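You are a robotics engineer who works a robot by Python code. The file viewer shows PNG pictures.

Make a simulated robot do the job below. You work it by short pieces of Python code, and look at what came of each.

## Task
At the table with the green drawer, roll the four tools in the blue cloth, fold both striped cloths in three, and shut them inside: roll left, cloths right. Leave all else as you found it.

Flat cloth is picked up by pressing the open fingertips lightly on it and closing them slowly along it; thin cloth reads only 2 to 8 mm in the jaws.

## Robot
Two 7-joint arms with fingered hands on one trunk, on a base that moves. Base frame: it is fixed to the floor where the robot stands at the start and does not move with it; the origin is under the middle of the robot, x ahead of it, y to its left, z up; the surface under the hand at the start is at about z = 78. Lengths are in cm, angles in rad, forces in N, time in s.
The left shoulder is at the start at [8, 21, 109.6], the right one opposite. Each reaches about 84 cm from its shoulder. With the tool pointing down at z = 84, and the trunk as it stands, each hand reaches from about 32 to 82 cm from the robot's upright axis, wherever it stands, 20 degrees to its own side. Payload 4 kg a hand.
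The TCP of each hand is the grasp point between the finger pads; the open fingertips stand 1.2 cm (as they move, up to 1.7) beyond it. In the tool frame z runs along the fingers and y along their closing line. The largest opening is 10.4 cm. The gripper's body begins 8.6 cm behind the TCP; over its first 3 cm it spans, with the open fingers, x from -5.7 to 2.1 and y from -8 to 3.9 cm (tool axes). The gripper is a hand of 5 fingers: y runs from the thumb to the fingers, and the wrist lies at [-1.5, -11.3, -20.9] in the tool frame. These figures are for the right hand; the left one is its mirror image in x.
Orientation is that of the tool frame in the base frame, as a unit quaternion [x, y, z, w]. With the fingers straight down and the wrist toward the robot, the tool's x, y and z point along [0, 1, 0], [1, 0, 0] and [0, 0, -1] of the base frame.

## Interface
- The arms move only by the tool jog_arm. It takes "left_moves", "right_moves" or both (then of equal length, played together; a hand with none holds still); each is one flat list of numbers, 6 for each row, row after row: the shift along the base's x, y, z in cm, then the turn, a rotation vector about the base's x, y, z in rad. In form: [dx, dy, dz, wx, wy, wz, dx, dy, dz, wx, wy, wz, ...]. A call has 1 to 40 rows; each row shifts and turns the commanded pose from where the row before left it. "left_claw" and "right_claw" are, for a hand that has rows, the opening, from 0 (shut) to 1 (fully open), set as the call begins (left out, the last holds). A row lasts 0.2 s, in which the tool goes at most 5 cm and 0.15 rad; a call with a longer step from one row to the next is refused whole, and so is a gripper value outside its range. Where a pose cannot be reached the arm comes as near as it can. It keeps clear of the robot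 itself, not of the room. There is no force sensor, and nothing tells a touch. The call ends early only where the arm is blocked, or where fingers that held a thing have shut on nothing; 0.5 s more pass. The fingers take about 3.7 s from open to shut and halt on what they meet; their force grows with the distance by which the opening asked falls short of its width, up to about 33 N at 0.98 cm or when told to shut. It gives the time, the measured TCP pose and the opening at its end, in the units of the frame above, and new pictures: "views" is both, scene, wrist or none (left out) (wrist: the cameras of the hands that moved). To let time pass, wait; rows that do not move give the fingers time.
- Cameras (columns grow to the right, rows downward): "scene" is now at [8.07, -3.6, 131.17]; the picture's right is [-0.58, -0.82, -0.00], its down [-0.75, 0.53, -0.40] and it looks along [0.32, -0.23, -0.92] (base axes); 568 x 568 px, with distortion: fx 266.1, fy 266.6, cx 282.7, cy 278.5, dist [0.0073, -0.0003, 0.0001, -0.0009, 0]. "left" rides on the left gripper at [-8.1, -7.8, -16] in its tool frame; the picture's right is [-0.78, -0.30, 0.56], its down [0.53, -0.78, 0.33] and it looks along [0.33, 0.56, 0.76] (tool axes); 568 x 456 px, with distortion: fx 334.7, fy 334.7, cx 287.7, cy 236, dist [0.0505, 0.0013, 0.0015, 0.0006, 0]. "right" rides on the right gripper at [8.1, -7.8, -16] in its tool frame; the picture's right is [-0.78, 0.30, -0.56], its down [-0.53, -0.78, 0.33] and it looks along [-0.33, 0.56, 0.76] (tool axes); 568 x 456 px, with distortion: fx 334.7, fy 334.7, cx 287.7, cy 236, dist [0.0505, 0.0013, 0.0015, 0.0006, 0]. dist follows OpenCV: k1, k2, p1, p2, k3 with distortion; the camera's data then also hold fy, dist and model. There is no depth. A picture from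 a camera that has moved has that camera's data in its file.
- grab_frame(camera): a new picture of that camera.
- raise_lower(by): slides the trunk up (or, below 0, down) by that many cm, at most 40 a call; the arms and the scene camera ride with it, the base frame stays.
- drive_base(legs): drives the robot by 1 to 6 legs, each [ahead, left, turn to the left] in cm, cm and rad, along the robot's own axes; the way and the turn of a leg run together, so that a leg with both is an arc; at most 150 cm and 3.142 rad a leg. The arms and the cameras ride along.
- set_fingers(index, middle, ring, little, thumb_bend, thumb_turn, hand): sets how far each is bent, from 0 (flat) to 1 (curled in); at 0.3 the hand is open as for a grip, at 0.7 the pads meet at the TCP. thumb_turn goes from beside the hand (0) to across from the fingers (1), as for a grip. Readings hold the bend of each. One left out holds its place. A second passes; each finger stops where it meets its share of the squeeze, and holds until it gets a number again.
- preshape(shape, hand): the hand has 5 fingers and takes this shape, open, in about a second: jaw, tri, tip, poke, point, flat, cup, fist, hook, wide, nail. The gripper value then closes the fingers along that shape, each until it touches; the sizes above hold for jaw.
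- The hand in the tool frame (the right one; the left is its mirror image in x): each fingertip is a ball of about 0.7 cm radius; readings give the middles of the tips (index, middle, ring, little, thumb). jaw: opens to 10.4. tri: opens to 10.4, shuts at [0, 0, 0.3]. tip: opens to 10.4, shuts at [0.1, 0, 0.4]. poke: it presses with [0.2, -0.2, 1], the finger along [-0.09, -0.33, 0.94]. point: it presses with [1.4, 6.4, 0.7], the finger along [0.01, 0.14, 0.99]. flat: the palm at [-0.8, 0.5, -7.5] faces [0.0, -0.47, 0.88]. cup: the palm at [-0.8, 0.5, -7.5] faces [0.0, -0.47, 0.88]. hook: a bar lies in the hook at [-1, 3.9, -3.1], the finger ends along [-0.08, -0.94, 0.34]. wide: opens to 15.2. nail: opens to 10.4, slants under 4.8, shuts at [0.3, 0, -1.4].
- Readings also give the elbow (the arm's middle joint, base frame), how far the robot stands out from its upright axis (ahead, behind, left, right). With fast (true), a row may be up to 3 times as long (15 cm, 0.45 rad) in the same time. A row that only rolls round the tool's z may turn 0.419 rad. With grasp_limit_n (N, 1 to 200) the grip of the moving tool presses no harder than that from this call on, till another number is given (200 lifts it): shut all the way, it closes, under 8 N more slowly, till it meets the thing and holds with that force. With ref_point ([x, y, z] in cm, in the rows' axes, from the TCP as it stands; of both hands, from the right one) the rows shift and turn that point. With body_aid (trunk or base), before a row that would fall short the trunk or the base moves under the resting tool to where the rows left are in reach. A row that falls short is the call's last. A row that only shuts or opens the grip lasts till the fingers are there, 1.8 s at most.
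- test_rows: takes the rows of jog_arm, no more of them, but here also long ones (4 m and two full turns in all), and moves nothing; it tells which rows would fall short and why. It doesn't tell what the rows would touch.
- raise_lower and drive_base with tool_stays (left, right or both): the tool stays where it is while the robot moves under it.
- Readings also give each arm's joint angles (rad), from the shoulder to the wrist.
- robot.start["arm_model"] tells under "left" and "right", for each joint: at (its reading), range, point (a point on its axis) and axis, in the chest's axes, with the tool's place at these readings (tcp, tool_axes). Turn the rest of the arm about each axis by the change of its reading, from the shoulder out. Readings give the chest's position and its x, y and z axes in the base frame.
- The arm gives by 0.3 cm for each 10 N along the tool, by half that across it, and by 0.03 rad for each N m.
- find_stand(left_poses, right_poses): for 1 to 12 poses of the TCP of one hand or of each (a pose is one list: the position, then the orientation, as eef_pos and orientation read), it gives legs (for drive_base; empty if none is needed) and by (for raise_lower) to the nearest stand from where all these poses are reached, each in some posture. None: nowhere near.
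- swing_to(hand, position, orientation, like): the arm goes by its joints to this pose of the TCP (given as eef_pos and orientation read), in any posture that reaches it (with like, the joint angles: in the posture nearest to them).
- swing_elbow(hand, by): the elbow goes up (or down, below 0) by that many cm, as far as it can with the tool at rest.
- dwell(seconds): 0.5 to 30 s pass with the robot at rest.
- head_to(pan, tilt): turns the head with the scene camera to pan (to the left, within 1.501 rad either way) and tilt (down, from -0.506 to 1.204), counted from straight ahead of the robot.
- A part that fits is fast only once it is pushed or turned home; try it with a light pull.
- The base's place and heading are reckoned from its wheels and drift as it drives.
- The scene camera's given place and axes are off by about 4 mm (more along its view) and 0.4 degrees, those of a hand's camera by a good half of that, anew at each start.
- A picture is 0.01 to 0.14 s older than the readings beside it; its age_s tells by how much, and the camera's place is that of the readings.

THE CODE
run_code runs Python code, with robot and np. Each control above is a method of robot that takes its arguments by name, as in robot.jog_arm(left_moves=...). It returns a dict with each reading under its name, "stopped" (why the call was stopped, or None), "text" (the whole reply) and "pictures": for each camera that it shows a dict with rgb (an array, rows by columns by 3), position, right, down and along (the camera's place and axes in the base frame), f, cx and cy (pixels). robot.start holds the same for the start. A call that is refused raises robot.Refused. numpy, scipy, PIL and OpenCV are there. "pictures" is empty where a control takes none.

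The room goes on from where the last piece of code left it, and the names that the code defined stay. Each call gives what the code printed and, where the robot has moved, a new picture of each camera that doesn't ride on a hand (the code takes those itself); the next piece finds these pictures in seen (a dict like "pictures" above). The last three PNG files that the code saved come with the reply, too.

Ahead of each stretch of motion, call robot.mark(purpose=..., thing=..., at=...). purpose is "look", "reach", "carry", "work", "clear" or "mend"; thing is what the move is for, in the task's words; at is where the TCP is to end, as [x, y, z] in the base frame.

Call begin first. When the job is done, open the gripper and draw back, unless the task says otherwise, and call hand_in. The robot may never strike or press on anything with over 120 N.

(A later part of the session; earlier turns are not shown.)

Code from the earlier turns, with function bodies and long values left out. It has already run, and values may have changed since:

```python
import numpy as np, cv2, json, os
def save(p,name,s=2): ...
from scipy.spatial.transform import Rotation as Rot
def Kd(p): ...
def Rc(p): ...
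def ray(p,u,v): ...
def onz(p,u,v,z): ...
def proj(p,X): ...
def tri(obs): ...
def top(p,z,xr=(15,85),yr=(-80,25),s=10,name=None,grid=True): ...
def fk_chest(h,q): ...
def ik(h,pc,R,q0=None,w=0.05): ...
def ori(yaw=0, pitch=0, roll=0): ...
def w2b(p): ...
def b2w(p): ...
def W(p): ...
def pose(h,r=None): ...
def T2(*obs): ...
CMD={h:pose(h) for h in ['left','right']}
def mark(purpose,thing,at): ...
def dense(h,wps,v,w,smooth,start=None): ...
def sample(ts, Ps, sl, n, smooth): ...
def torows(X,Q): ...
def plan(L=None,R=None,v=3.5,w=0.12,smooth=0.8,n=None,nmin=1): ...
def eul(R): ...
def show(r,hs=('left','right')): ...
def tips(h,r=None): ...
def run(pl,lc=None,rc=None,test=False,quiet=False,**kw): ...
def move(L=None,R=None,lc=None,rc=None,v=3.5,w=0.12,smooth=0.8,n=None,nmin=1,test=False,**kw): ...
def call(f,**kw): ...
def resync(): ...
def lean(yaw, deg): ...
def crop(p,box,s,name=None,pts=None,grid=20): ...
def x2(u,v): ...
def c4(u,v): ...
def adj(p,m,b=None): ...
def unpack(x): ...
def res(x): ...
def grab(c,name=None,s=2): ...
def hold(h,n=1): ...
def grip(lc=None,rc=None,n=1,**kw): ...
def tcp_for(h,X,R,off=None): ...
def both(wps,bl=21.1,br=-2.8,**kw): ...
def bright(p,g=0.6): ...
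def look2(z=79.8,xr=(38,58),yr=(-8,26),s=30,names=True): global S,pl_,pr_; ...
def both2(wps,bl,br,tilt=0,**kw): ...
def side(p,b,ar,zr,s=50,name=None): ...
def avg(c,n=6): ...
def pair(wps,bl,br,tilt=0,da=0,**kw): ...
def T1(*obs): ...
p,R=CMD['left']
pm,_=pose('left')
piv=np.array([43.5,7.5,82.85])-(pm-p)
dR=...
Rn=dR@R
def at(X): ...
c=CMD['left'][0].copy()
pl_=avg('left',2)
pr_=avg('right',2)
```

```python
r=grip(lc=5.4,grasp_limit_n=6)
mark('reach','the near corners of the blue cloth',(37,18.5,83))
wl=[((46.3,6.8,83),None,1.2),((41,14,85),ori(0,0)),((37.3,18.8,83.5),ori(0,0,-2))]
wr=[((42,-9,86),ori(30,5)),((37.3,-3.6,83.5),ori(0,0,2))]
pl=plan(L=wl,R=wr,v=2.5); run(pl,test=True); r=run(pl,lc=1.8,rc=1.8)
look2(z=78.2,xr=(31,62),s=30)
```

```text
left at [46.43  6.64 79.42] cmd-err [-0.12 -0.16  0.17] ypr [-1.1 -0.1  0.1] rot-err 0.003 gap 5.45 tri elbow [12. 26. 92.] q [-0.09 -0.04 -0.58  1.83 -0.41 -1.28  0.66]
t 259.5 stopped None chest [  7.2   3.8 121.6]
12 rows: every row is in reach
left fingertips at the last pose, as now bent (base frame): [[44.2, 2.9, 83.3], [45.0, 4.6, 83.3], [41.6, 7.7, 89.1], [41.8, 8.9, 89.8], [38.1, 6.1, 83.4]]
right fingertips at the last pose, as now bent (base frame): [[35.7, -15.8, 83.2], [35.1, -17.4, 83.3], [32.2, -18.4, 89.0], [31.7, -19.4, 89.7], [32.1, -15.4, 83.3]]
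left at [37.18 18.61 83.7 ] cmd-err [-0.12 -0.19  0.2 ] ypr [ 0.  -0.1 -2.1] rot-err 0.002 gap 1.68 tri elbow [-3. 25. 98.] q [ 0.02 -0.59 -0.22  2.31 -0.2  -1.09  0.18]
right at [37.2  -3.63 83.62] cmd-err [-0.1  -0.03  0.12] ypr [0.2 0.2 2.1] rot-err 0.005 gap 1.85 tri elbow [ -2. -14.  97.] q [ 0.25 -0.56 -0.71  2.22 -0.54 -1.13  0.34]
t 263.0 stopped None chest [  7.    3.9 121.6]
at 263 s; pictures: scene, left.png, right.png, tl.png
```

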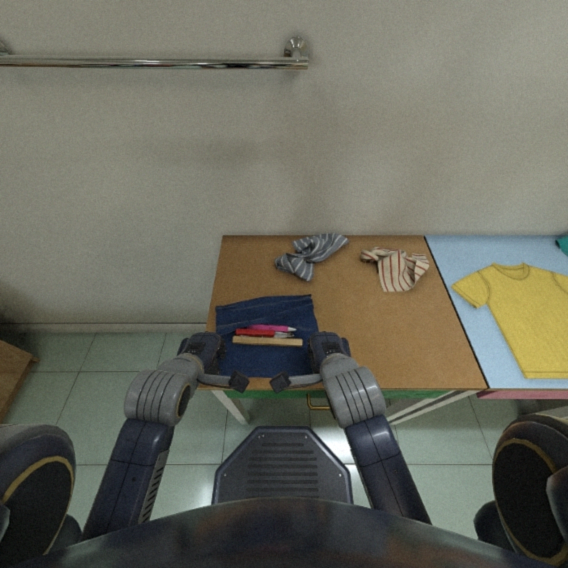

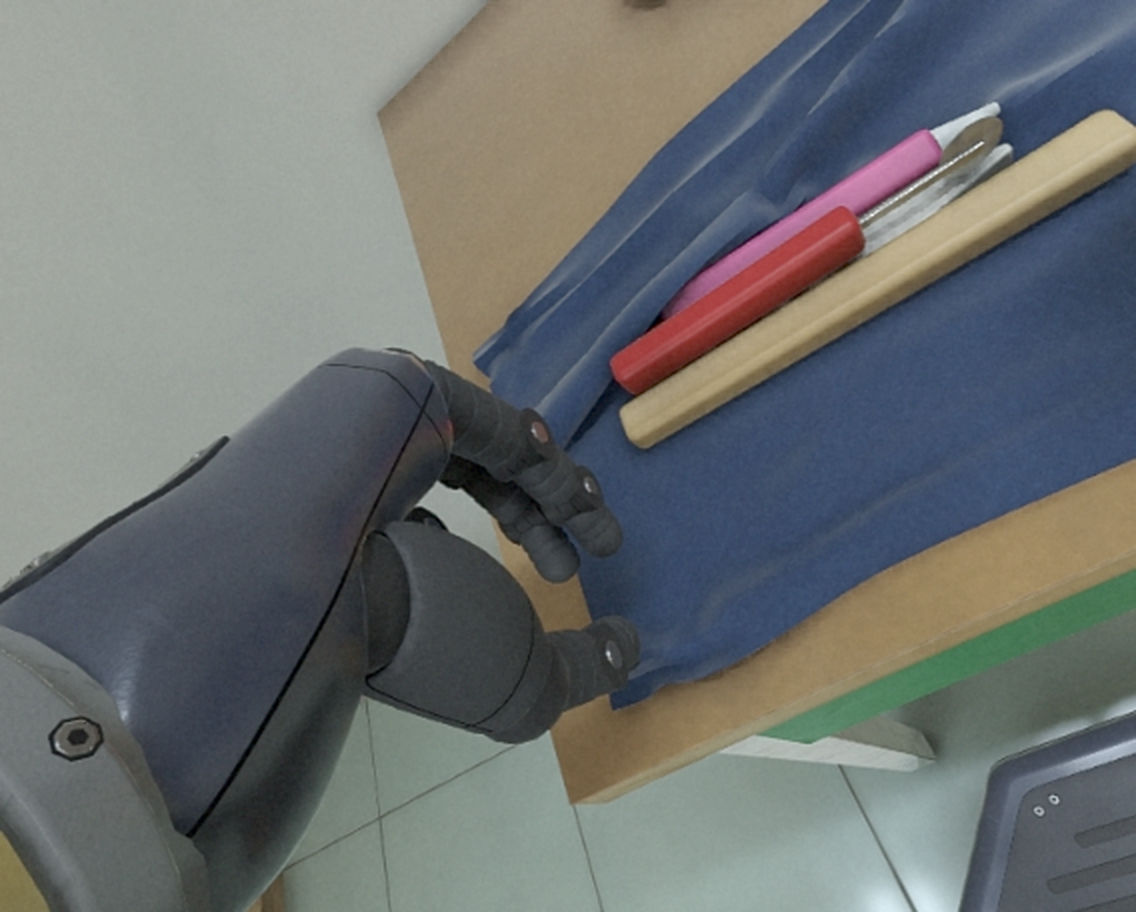

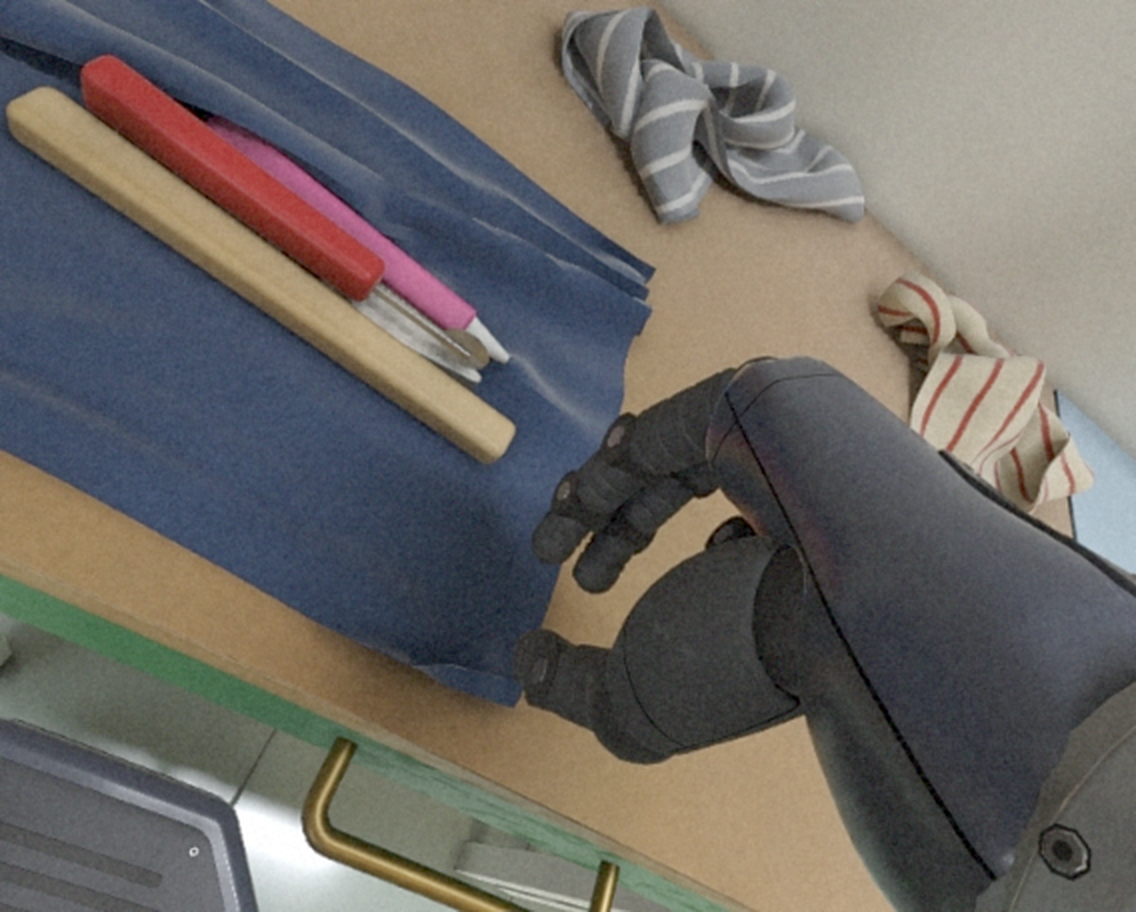

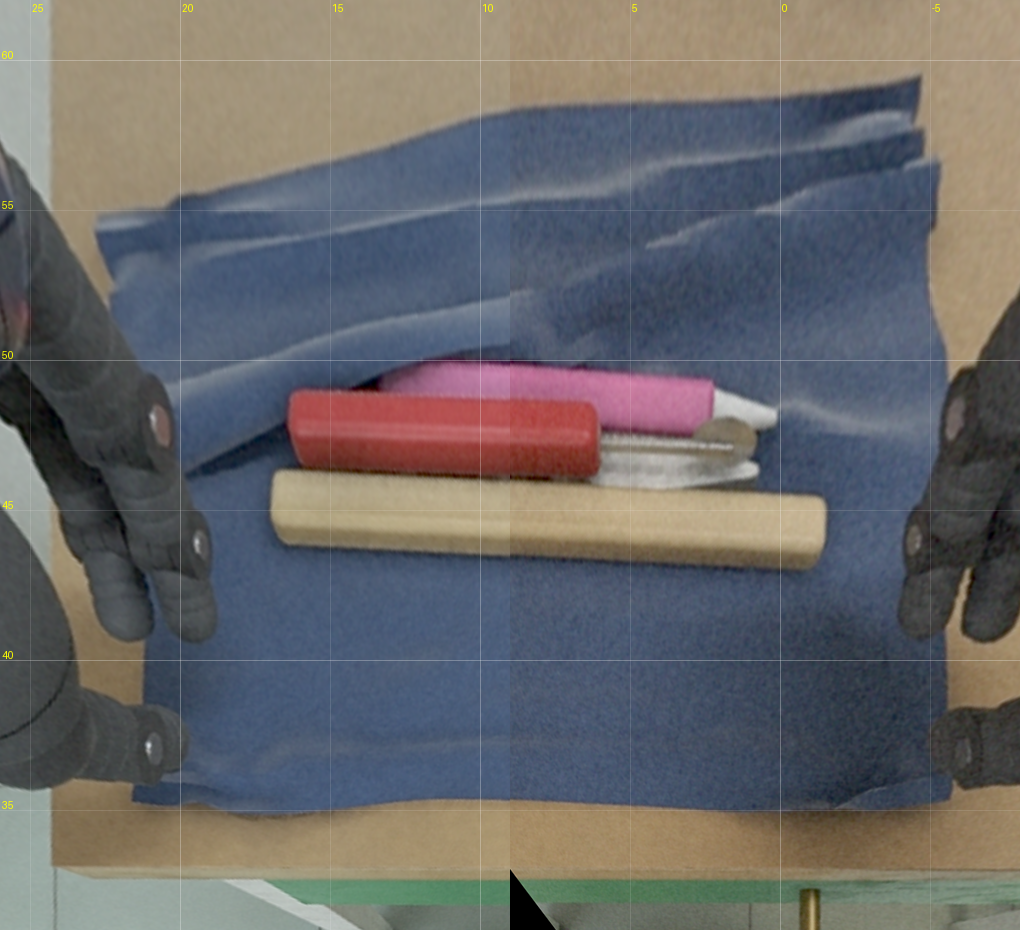

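```python
r=move(L=[((36.95,19.3,80.5),None,1.5),((36.95,19.3,78.9),None,0.6)],R=[((36.95,-3.9,80.5),None,1.5),((36.95,-3.9,78.9),None,0.6)],smooth=0.4)
print(tips('left')[[0,1,4]],tips('right')[[0,1,4]])
r=move(L=[((37.6,19.3,78.9),None)],R=[((37.6,-3.9,78.9),None)],lc=0,rc=0,n=6,smooth=0.5,grasp_limit_n=6)
mark('work','roll the tools in the blue cloth: bring the near edge over them',(49,19.3,80.3))
r=pair([(38,80.8,0),(40,83,-5),(43,83.8,-14)],19.3,-3.9,2,v=1.0,smooth=0.5)
look2(z=80,xr=(34,60),s=30)
```

```text
left at [36.83 19.19 79.24] cmd-err [-0.12 -0.11  0.34] ypr [ 0.1  0.  -2.1] rot-err 0.003 gap 1.7 tri elbow [-4. 25. 99.] q [ 0.01 -0.64 -0.16  2.18 -0.16 -0.91  0.16]
right at [36.78 -3.9  79.2 ] cmd-err [-0.17  0.    0.3 ] ypr [0.2 0.3 2. ] rot-err 0.006 gap 1.89 tri elbow [ -3. -14.  98.] q [ 0.22 -0.61 -0.6   2.1  -0.51 -0.95  0.36]
t 264.7 stopped None chest [  6.9   3.9 121.6]
[[38.43 18.3  78.82]
 [38.41 20.06 78.8 ]
 [35.21 19.1  78.95]] [[38.39 -2.98 78.89]
 [38.39 -4.59 78.77]
 [35.05 -3.82 78.91]]
left at [37.39 19.2  79.3 ] cmd-err [-0.21 -0.1   0.4 ] ypr [ 0.1  0.  -2.1] rot-err 0.003 gap 0.0 tri elbow [-4. 25. 98.] q [ 0.01 -0.61 -0.16  2.17 -0.15 -0.93  0.16]
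right at [37.32 -3.92 79.27] cmd-err [-0.28 -0.02  0.37] ypr [0.2 0.4 2.1] rot-err 0.008 gap 0.0 tri elbow [ -3. -14.  98.] q [ 0.22 -0.59 -0.61  2.09 -0.5  -0.96  0.36]
t 267.6 stopped None chest [  6.9   3.9 121.6]
left at [42.9  19.17 83.95] cmd-err [-0.1  -0.13  0.15] ypr [  0.2 -14.   -2.1] rot-err 0.003 gap 0.0 tri elbow [11. 25. 92.] q [ 0.05 -0.07 -0.19  2.1  -0.04 -1.63  0.14]
right at [42.81 -3.93 83.94] cmd-err [-0.19 -0.03  0.14] ypr [  0.  -14.    1.7] rot-err 0.005 gap 0.0 tri elbow [ 14. -18.  92.] q [ 0.38  0.03 -0.87  2.02 -0.14 -1.67  0.45]
t 270.1 stopped None chest [  7.2   3.9 121.6]
at 270 s; pictures: scene, left.png, right.png, tl.png
```

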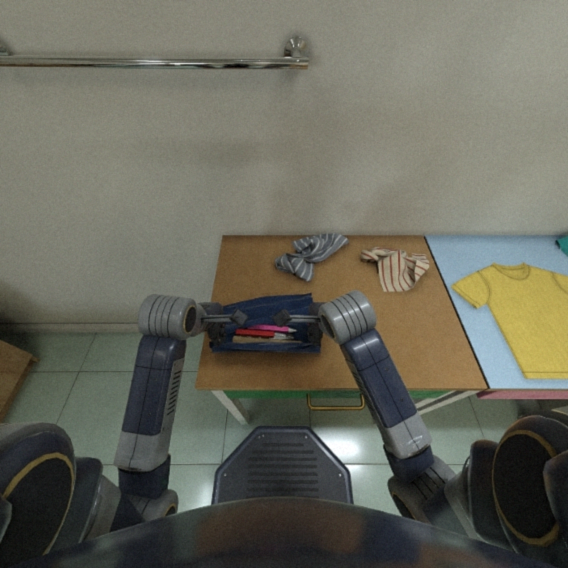

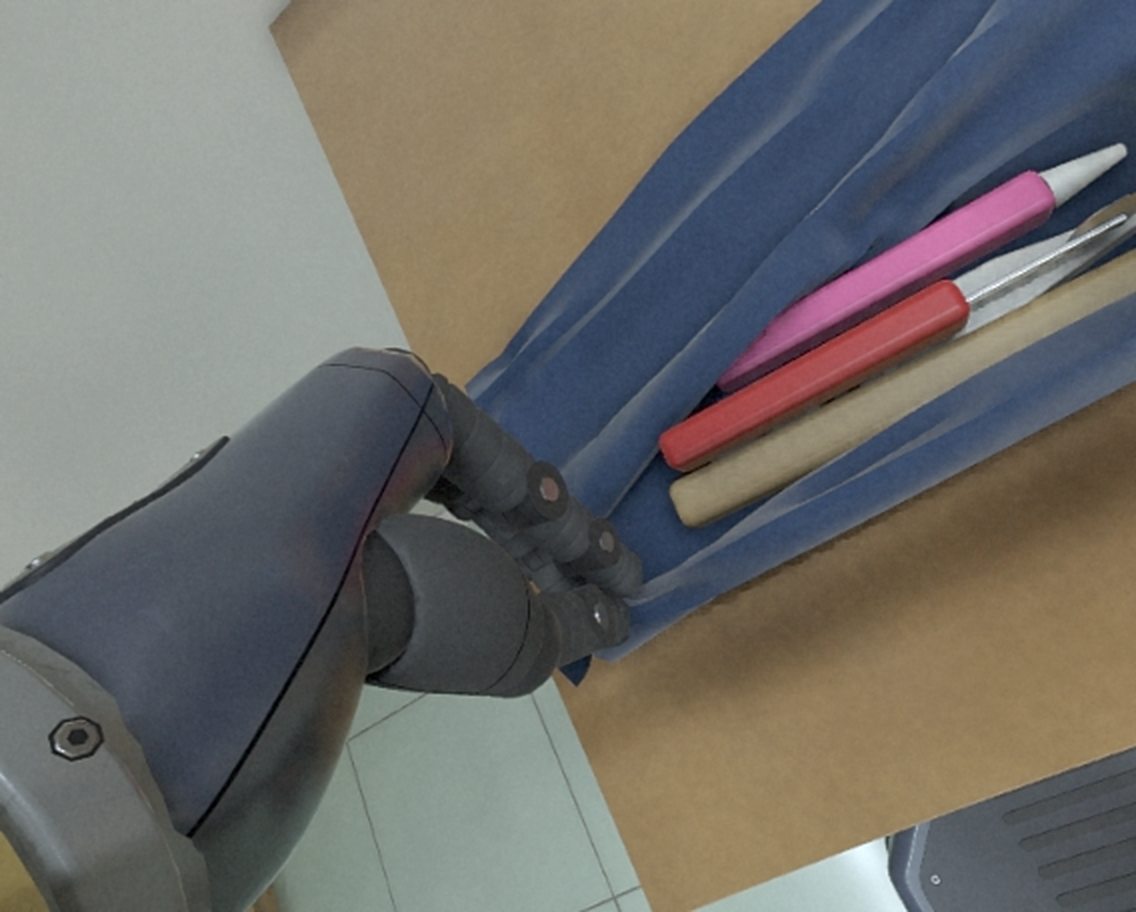

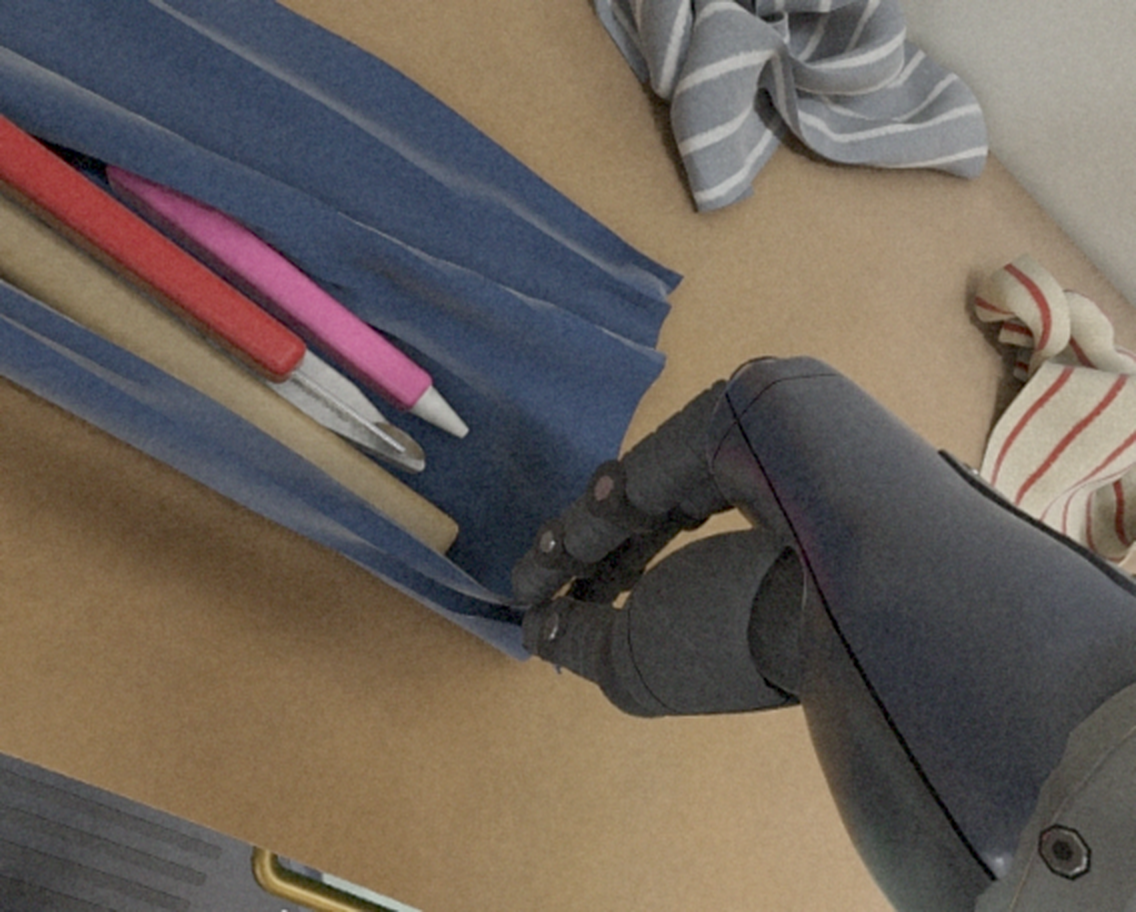

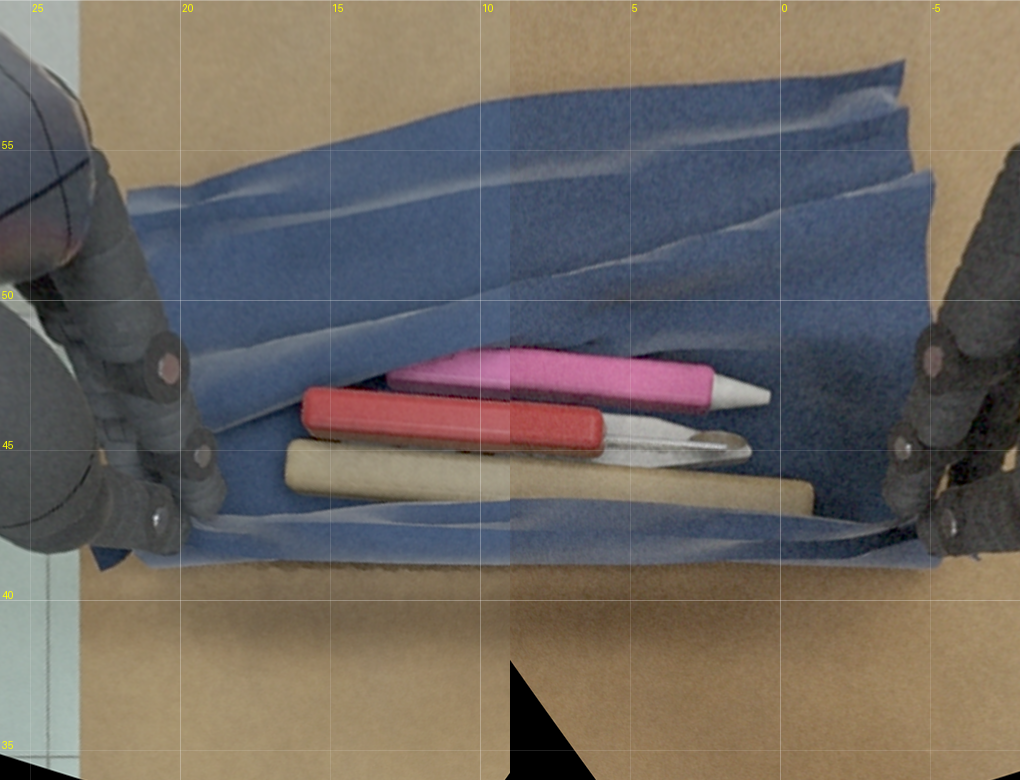

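```python
print(CMD['left'][0], CMD['right'][0], eul(CMD['left'][1]), eul(CMD['right'][1]))
print(pose('left')[0], pose('right')[0])
S=grab('scene','scene.png')
pl_=grab('left','left.png'); pr_=grab('right','right.png')
```

```text
[43.  19.3 83.8] [43.  -3.9 83.8] [ -0. -14.  -2.] [  0. -14.   2.]
[42.90272698 19.16575117 83.95      ] [42.8113772  -3.93420673 83.94      ]
at 270 s; pictures: scene.png, left.png, right.png
```

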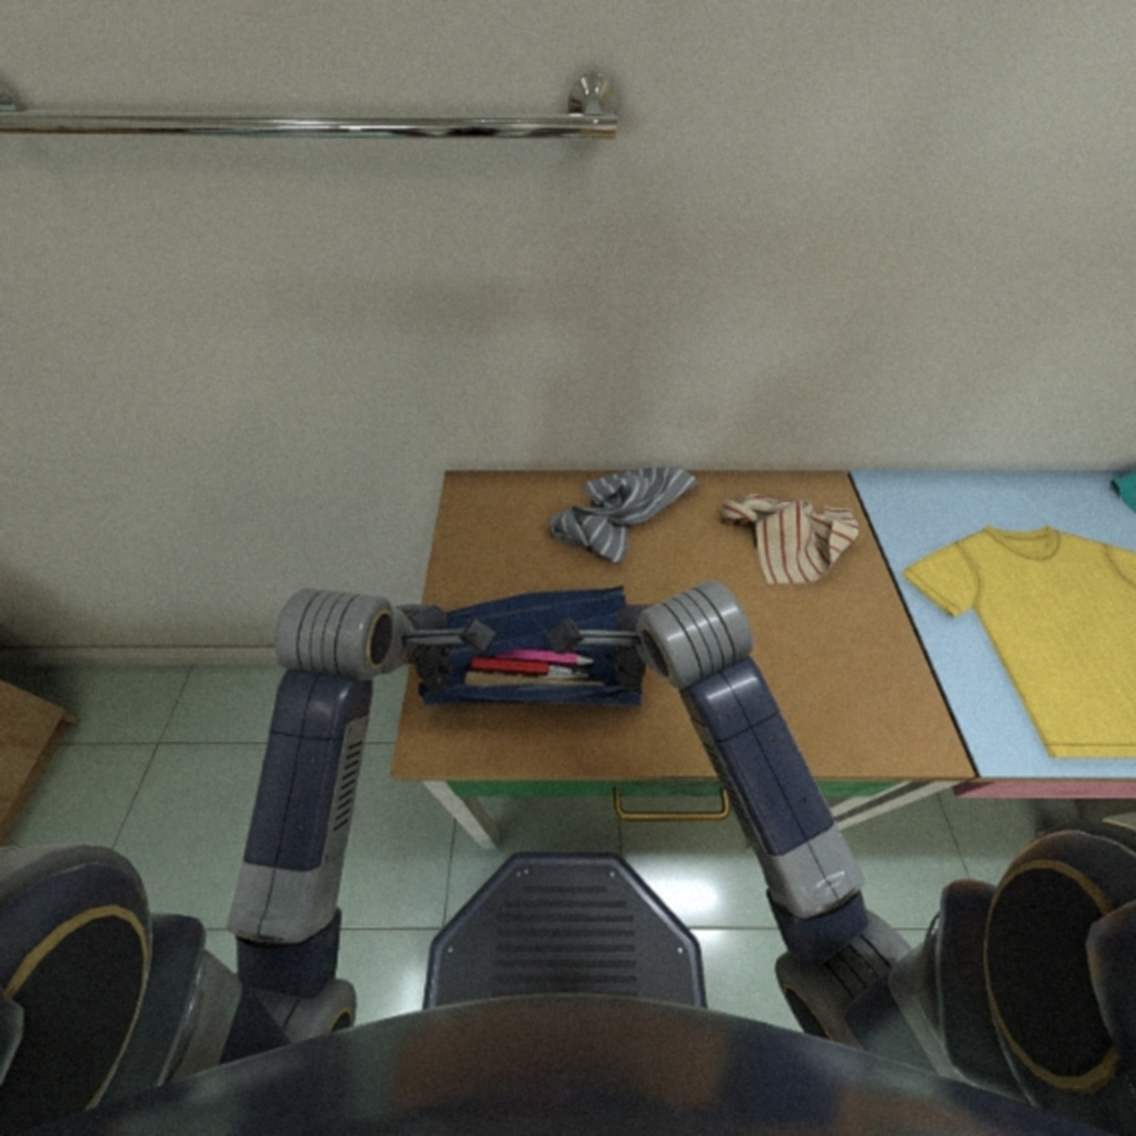

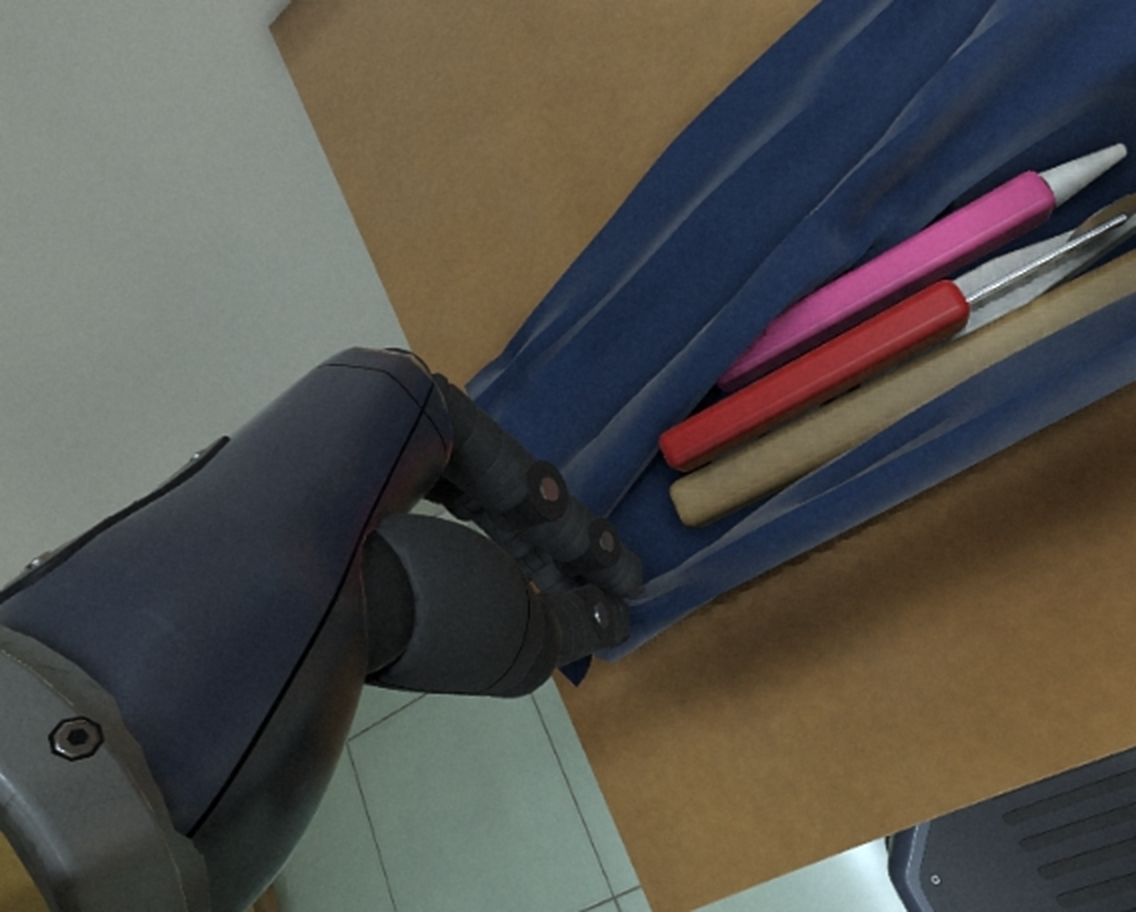

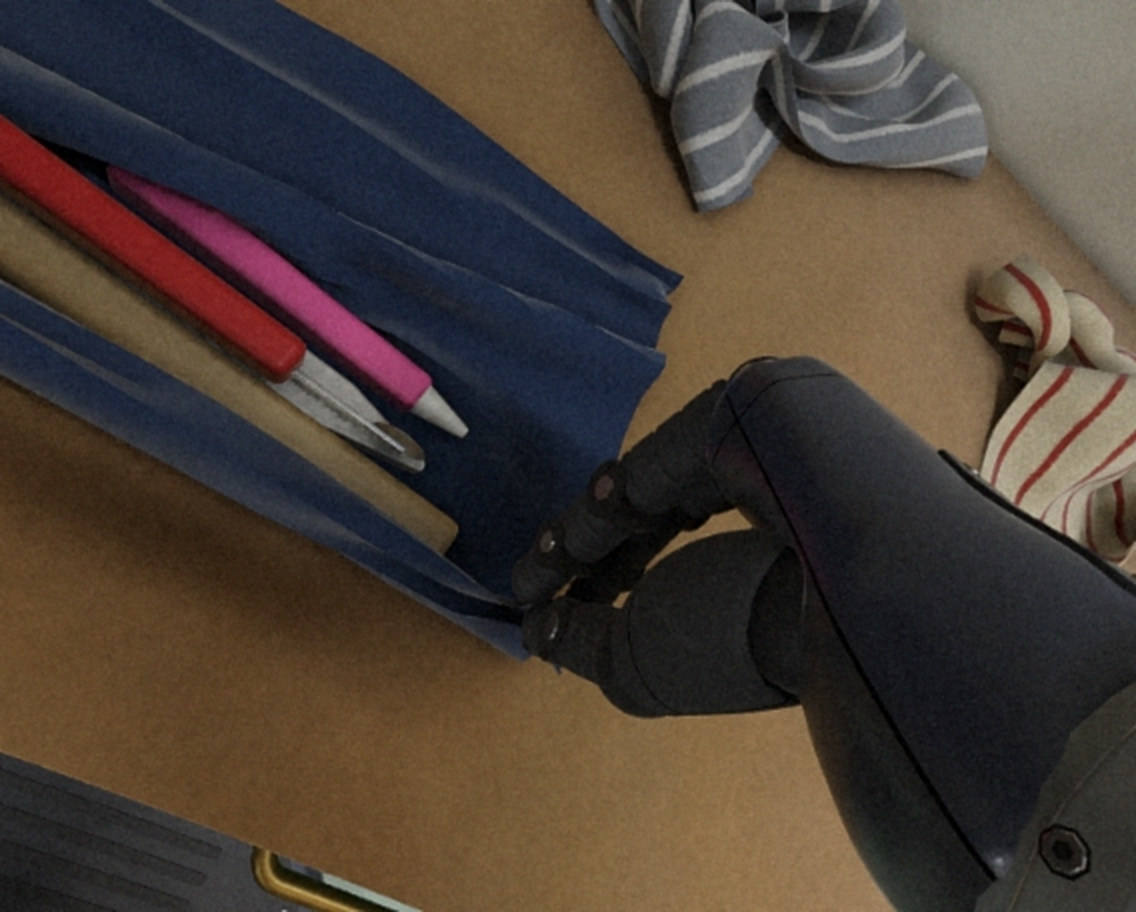

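```python
mark('work','blue cloth',(48.8,19.3,81.2))
pair([(46.3,83,-23),(48.6,81.3,-28)],19.3,-3.9,2,v=0.9,smooth=0.5)
look2()
```

```text
left at [48.54 19.18 81.42] cmd-err [-0.06 -0.12  0.12] ypr [  0.1 -28.   -2. ] rot-err 0.002 gap 0.0 tri elbow [21. 25. 92.] q [ 0.05  0.28 -0.18  1.68  0.06 -1.79  0.15]
right at [48.46 -3.9  81.36] cmd-err [-0.14  0.    0.06] ypr [ -0.1 -27.7   2.1] rot-err 0.006 gap 0.0 tri elbow [ 25. -22.  94.] q [ 0.29  0.42 -0.8   1.62  0.26 -1.74  0.56]
t 272.2 stopped None chest [  7.2   3.9 121.6]
at 272 s; pictures: scene, left.png, right.png, tl.png
```

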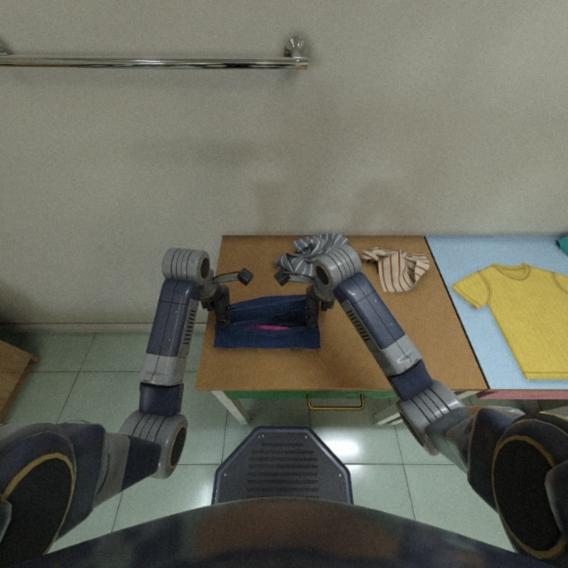

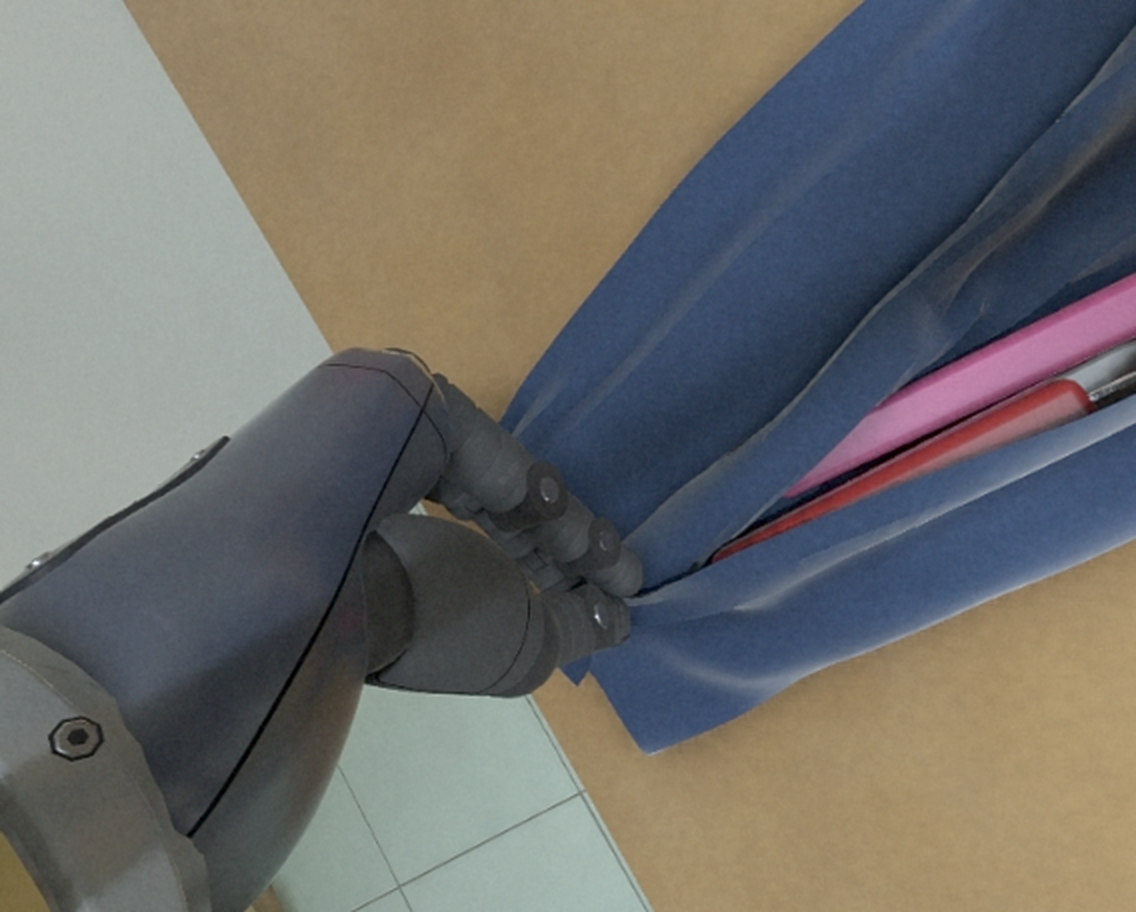

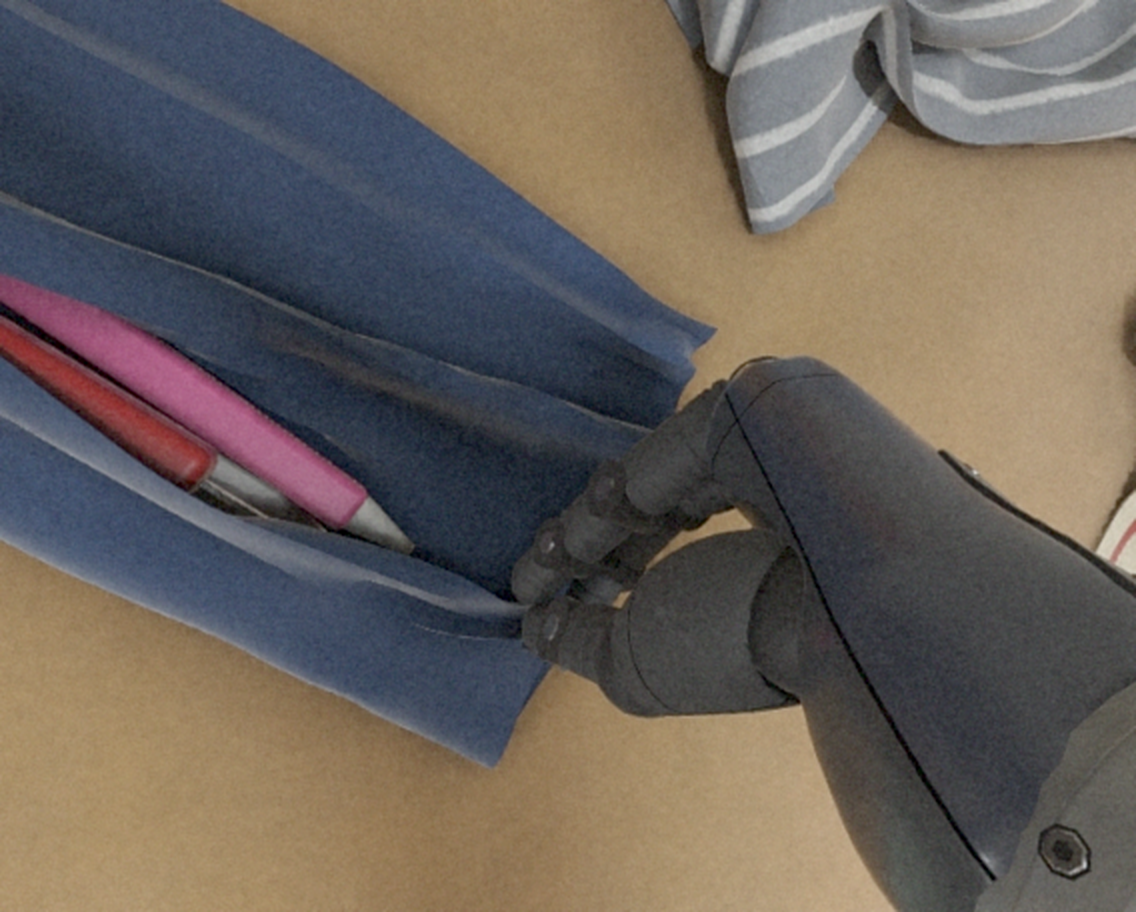

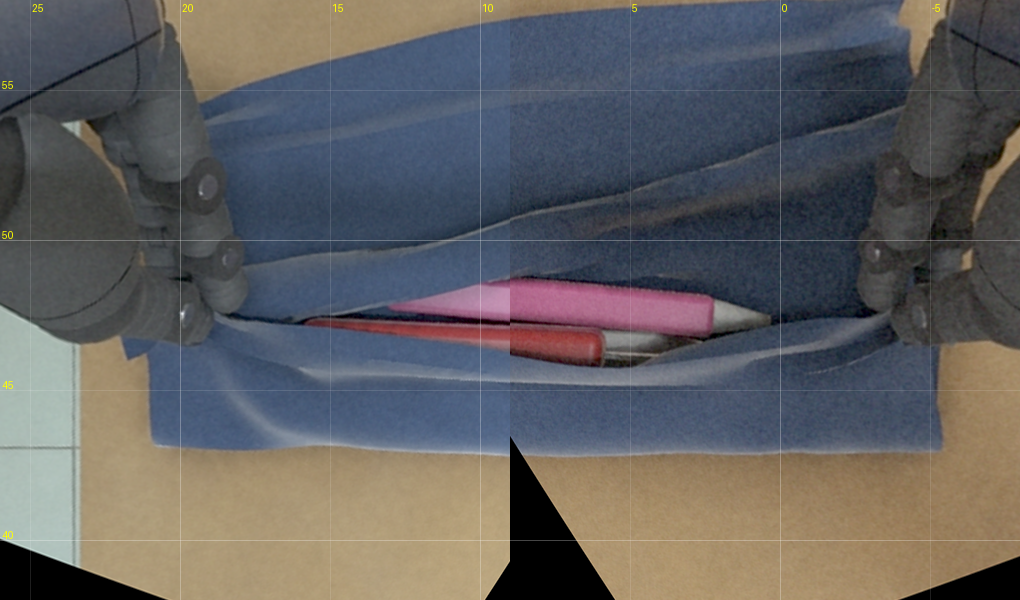

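```python
pair([(49.5,80.4,-30)],19.3,-3.9,2,v=0.6,smooth=0.4)
look2()
```

```text
left at [49.38 19.18 80.53] cmd-err [-0.12 -0.12  0.13] ypr [  0.2 -29.9  -2.1] rot-err 0.004 gap 0.0 tri elbow [22. 26. 92.] q [ 0.05  0.31 -0.17  1.6   0.08 -1.78  0.15]
right at [49.33 -3.89 80.49] cmd-err [-0.17  0.01  0.09] ypr [ -0.3 -29.9   2.1] rot-err 0.006 gap 0.0 tri elbow [ 26. -22.  94.] q [ 0.27  0.46 -0.79  1.54  0.3  -1.73  0.56]
t 273.4 stopped None chest [  7.3   3.9 121.6]
at 274 s; pictures: scene, left.png, right.png, tl.png
```

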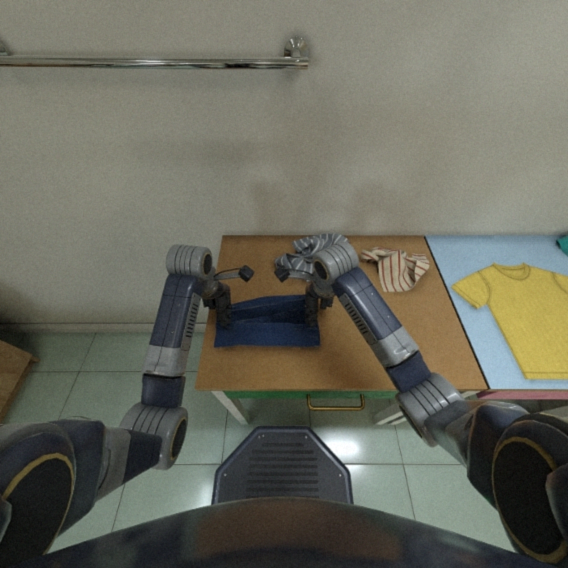

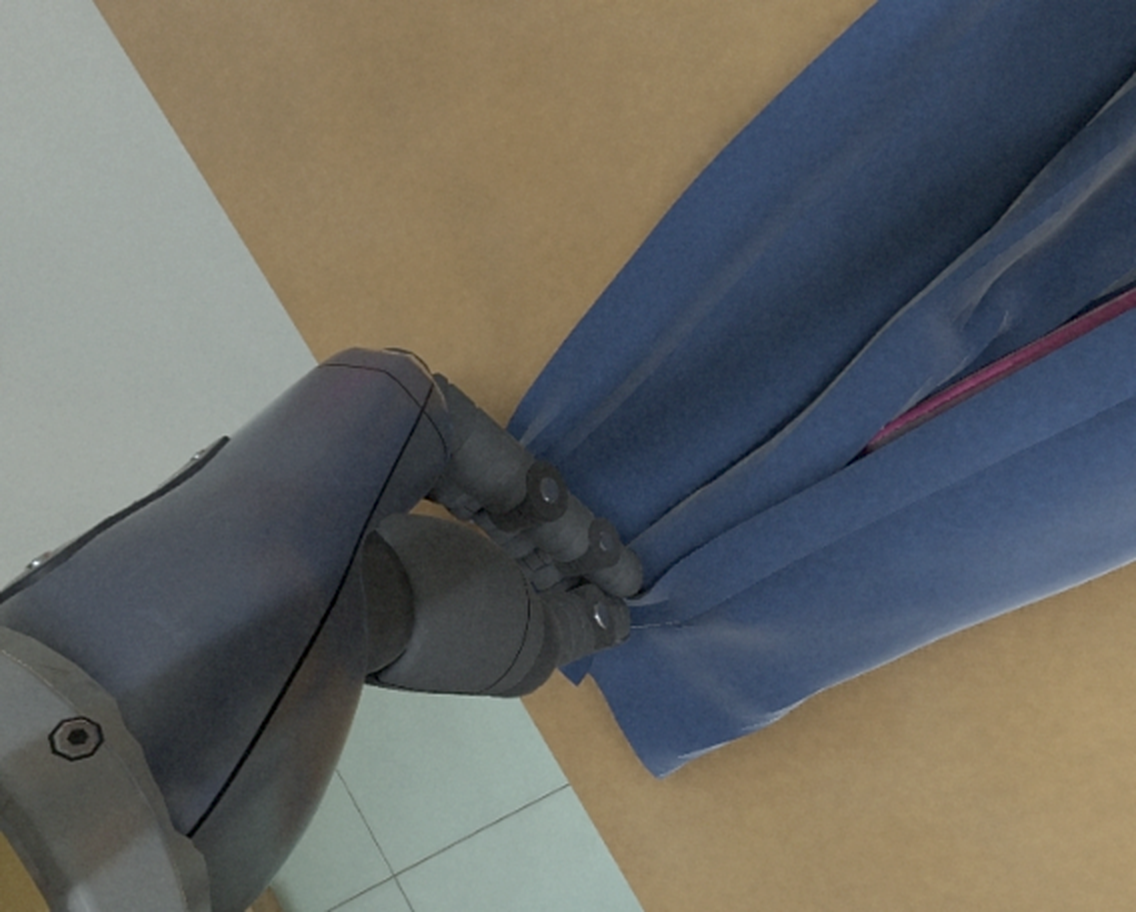

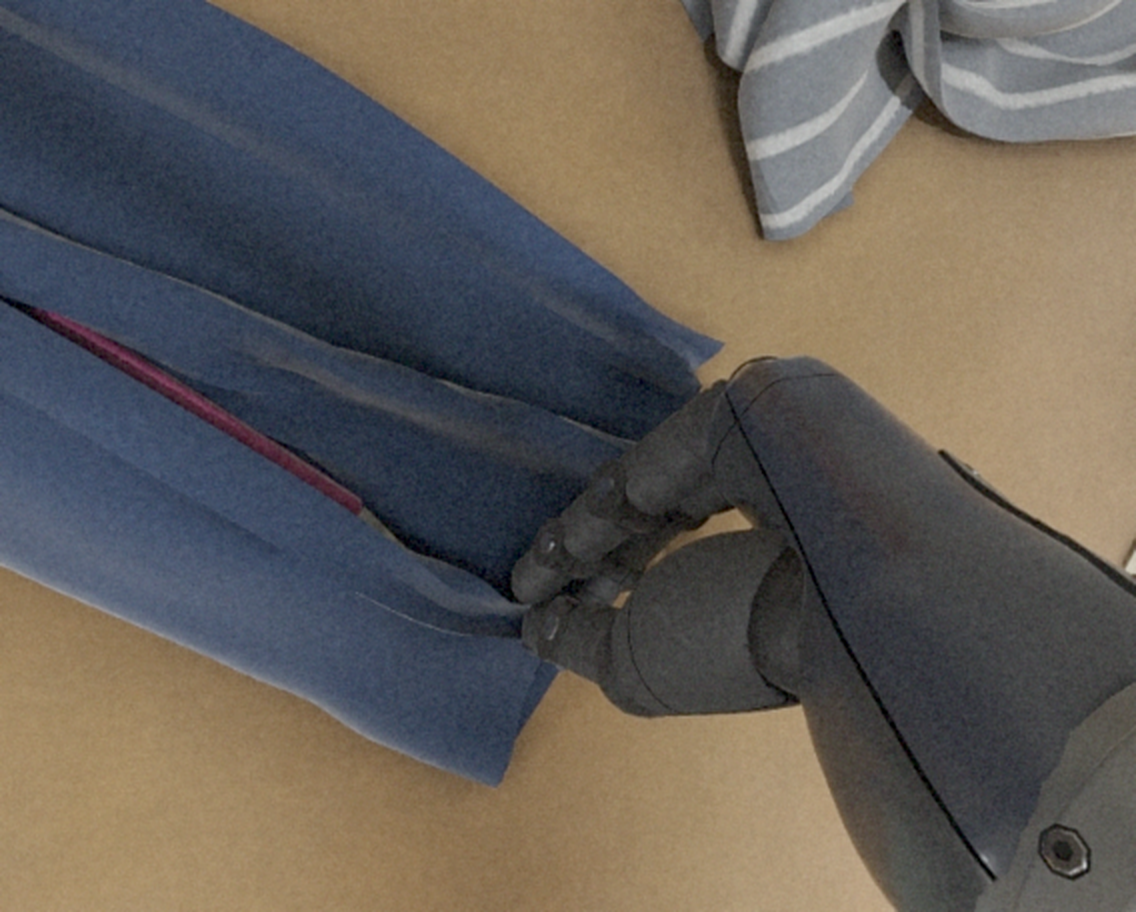

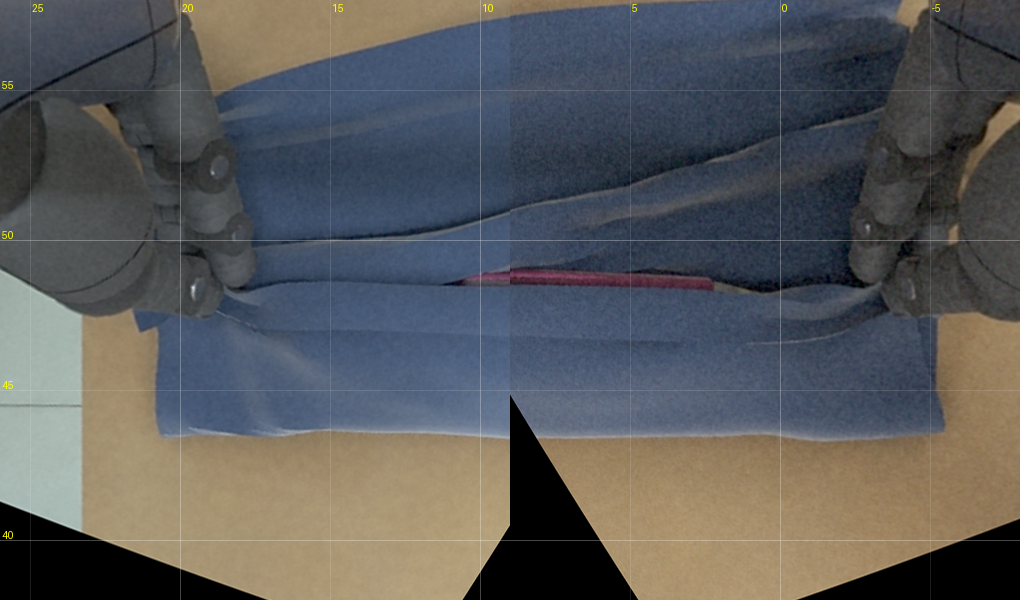

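```python
mark('clear','blue cloth',(53,19.8,86))
grip(lc=2.2,rc=2.2,n=4)
pair([(50,83,-25),(53.5,86,-10)],19.6,-3.9,2,v=1.6,smooth=0.5)
look2(z=78.6,xr=(40,64),yr=(-8,26))
```

```text
left at [49.37 19.19 80.57] cmd-err [-0.13 -0.11  0.17] ypr [  0.2 -29.9  -2.1] rot-err 0.004 gap 2.25 tri elbow [22. 26. 92.] q [ 0.05  0.31 -0.17  1.61  0.08 -1.78  0.15]
right at [49.32 -3.89 80.49] cmd-err [-0.18  0.01  0.09] ypr [ -0.3 -29.8   2.1] rot-err 0.006 gap 2.15 tri elbow [ 26. -22.  94.] q [ 0.27  0.46 -0.79  1.54  0.29 -1.73  0.56]
t 275.6 stopped None chest [  7.3   3.9 121.6]
left at [53.35 19.55 86.17] cmd-err [-0.15 -0.05  0.17] ypr [ -0.1 -10.1  -2.2] rot-err 0.004 gap 2.25 tri elbow [21. 25. 92.] q [ 0.06  0.26 -0.18  1.84  0.02 -1.62  0.14]
right at [53.37 -3.85 86.07] cmd-err [-0.13  0.05  0.07] ypr [ -0.1 -10.1   2. ] rot-err 0.002 gap 2.15 tri elbow [ 25. -22.  94.] q [ 0.3   0.42 -0.82  1.76  0.1  -1.62  0.57]
t 277.3 stopped None chest [  7.3   3.9 121.6]
at 277 s; pictures: scene, left.png, right.png, tl.png
```

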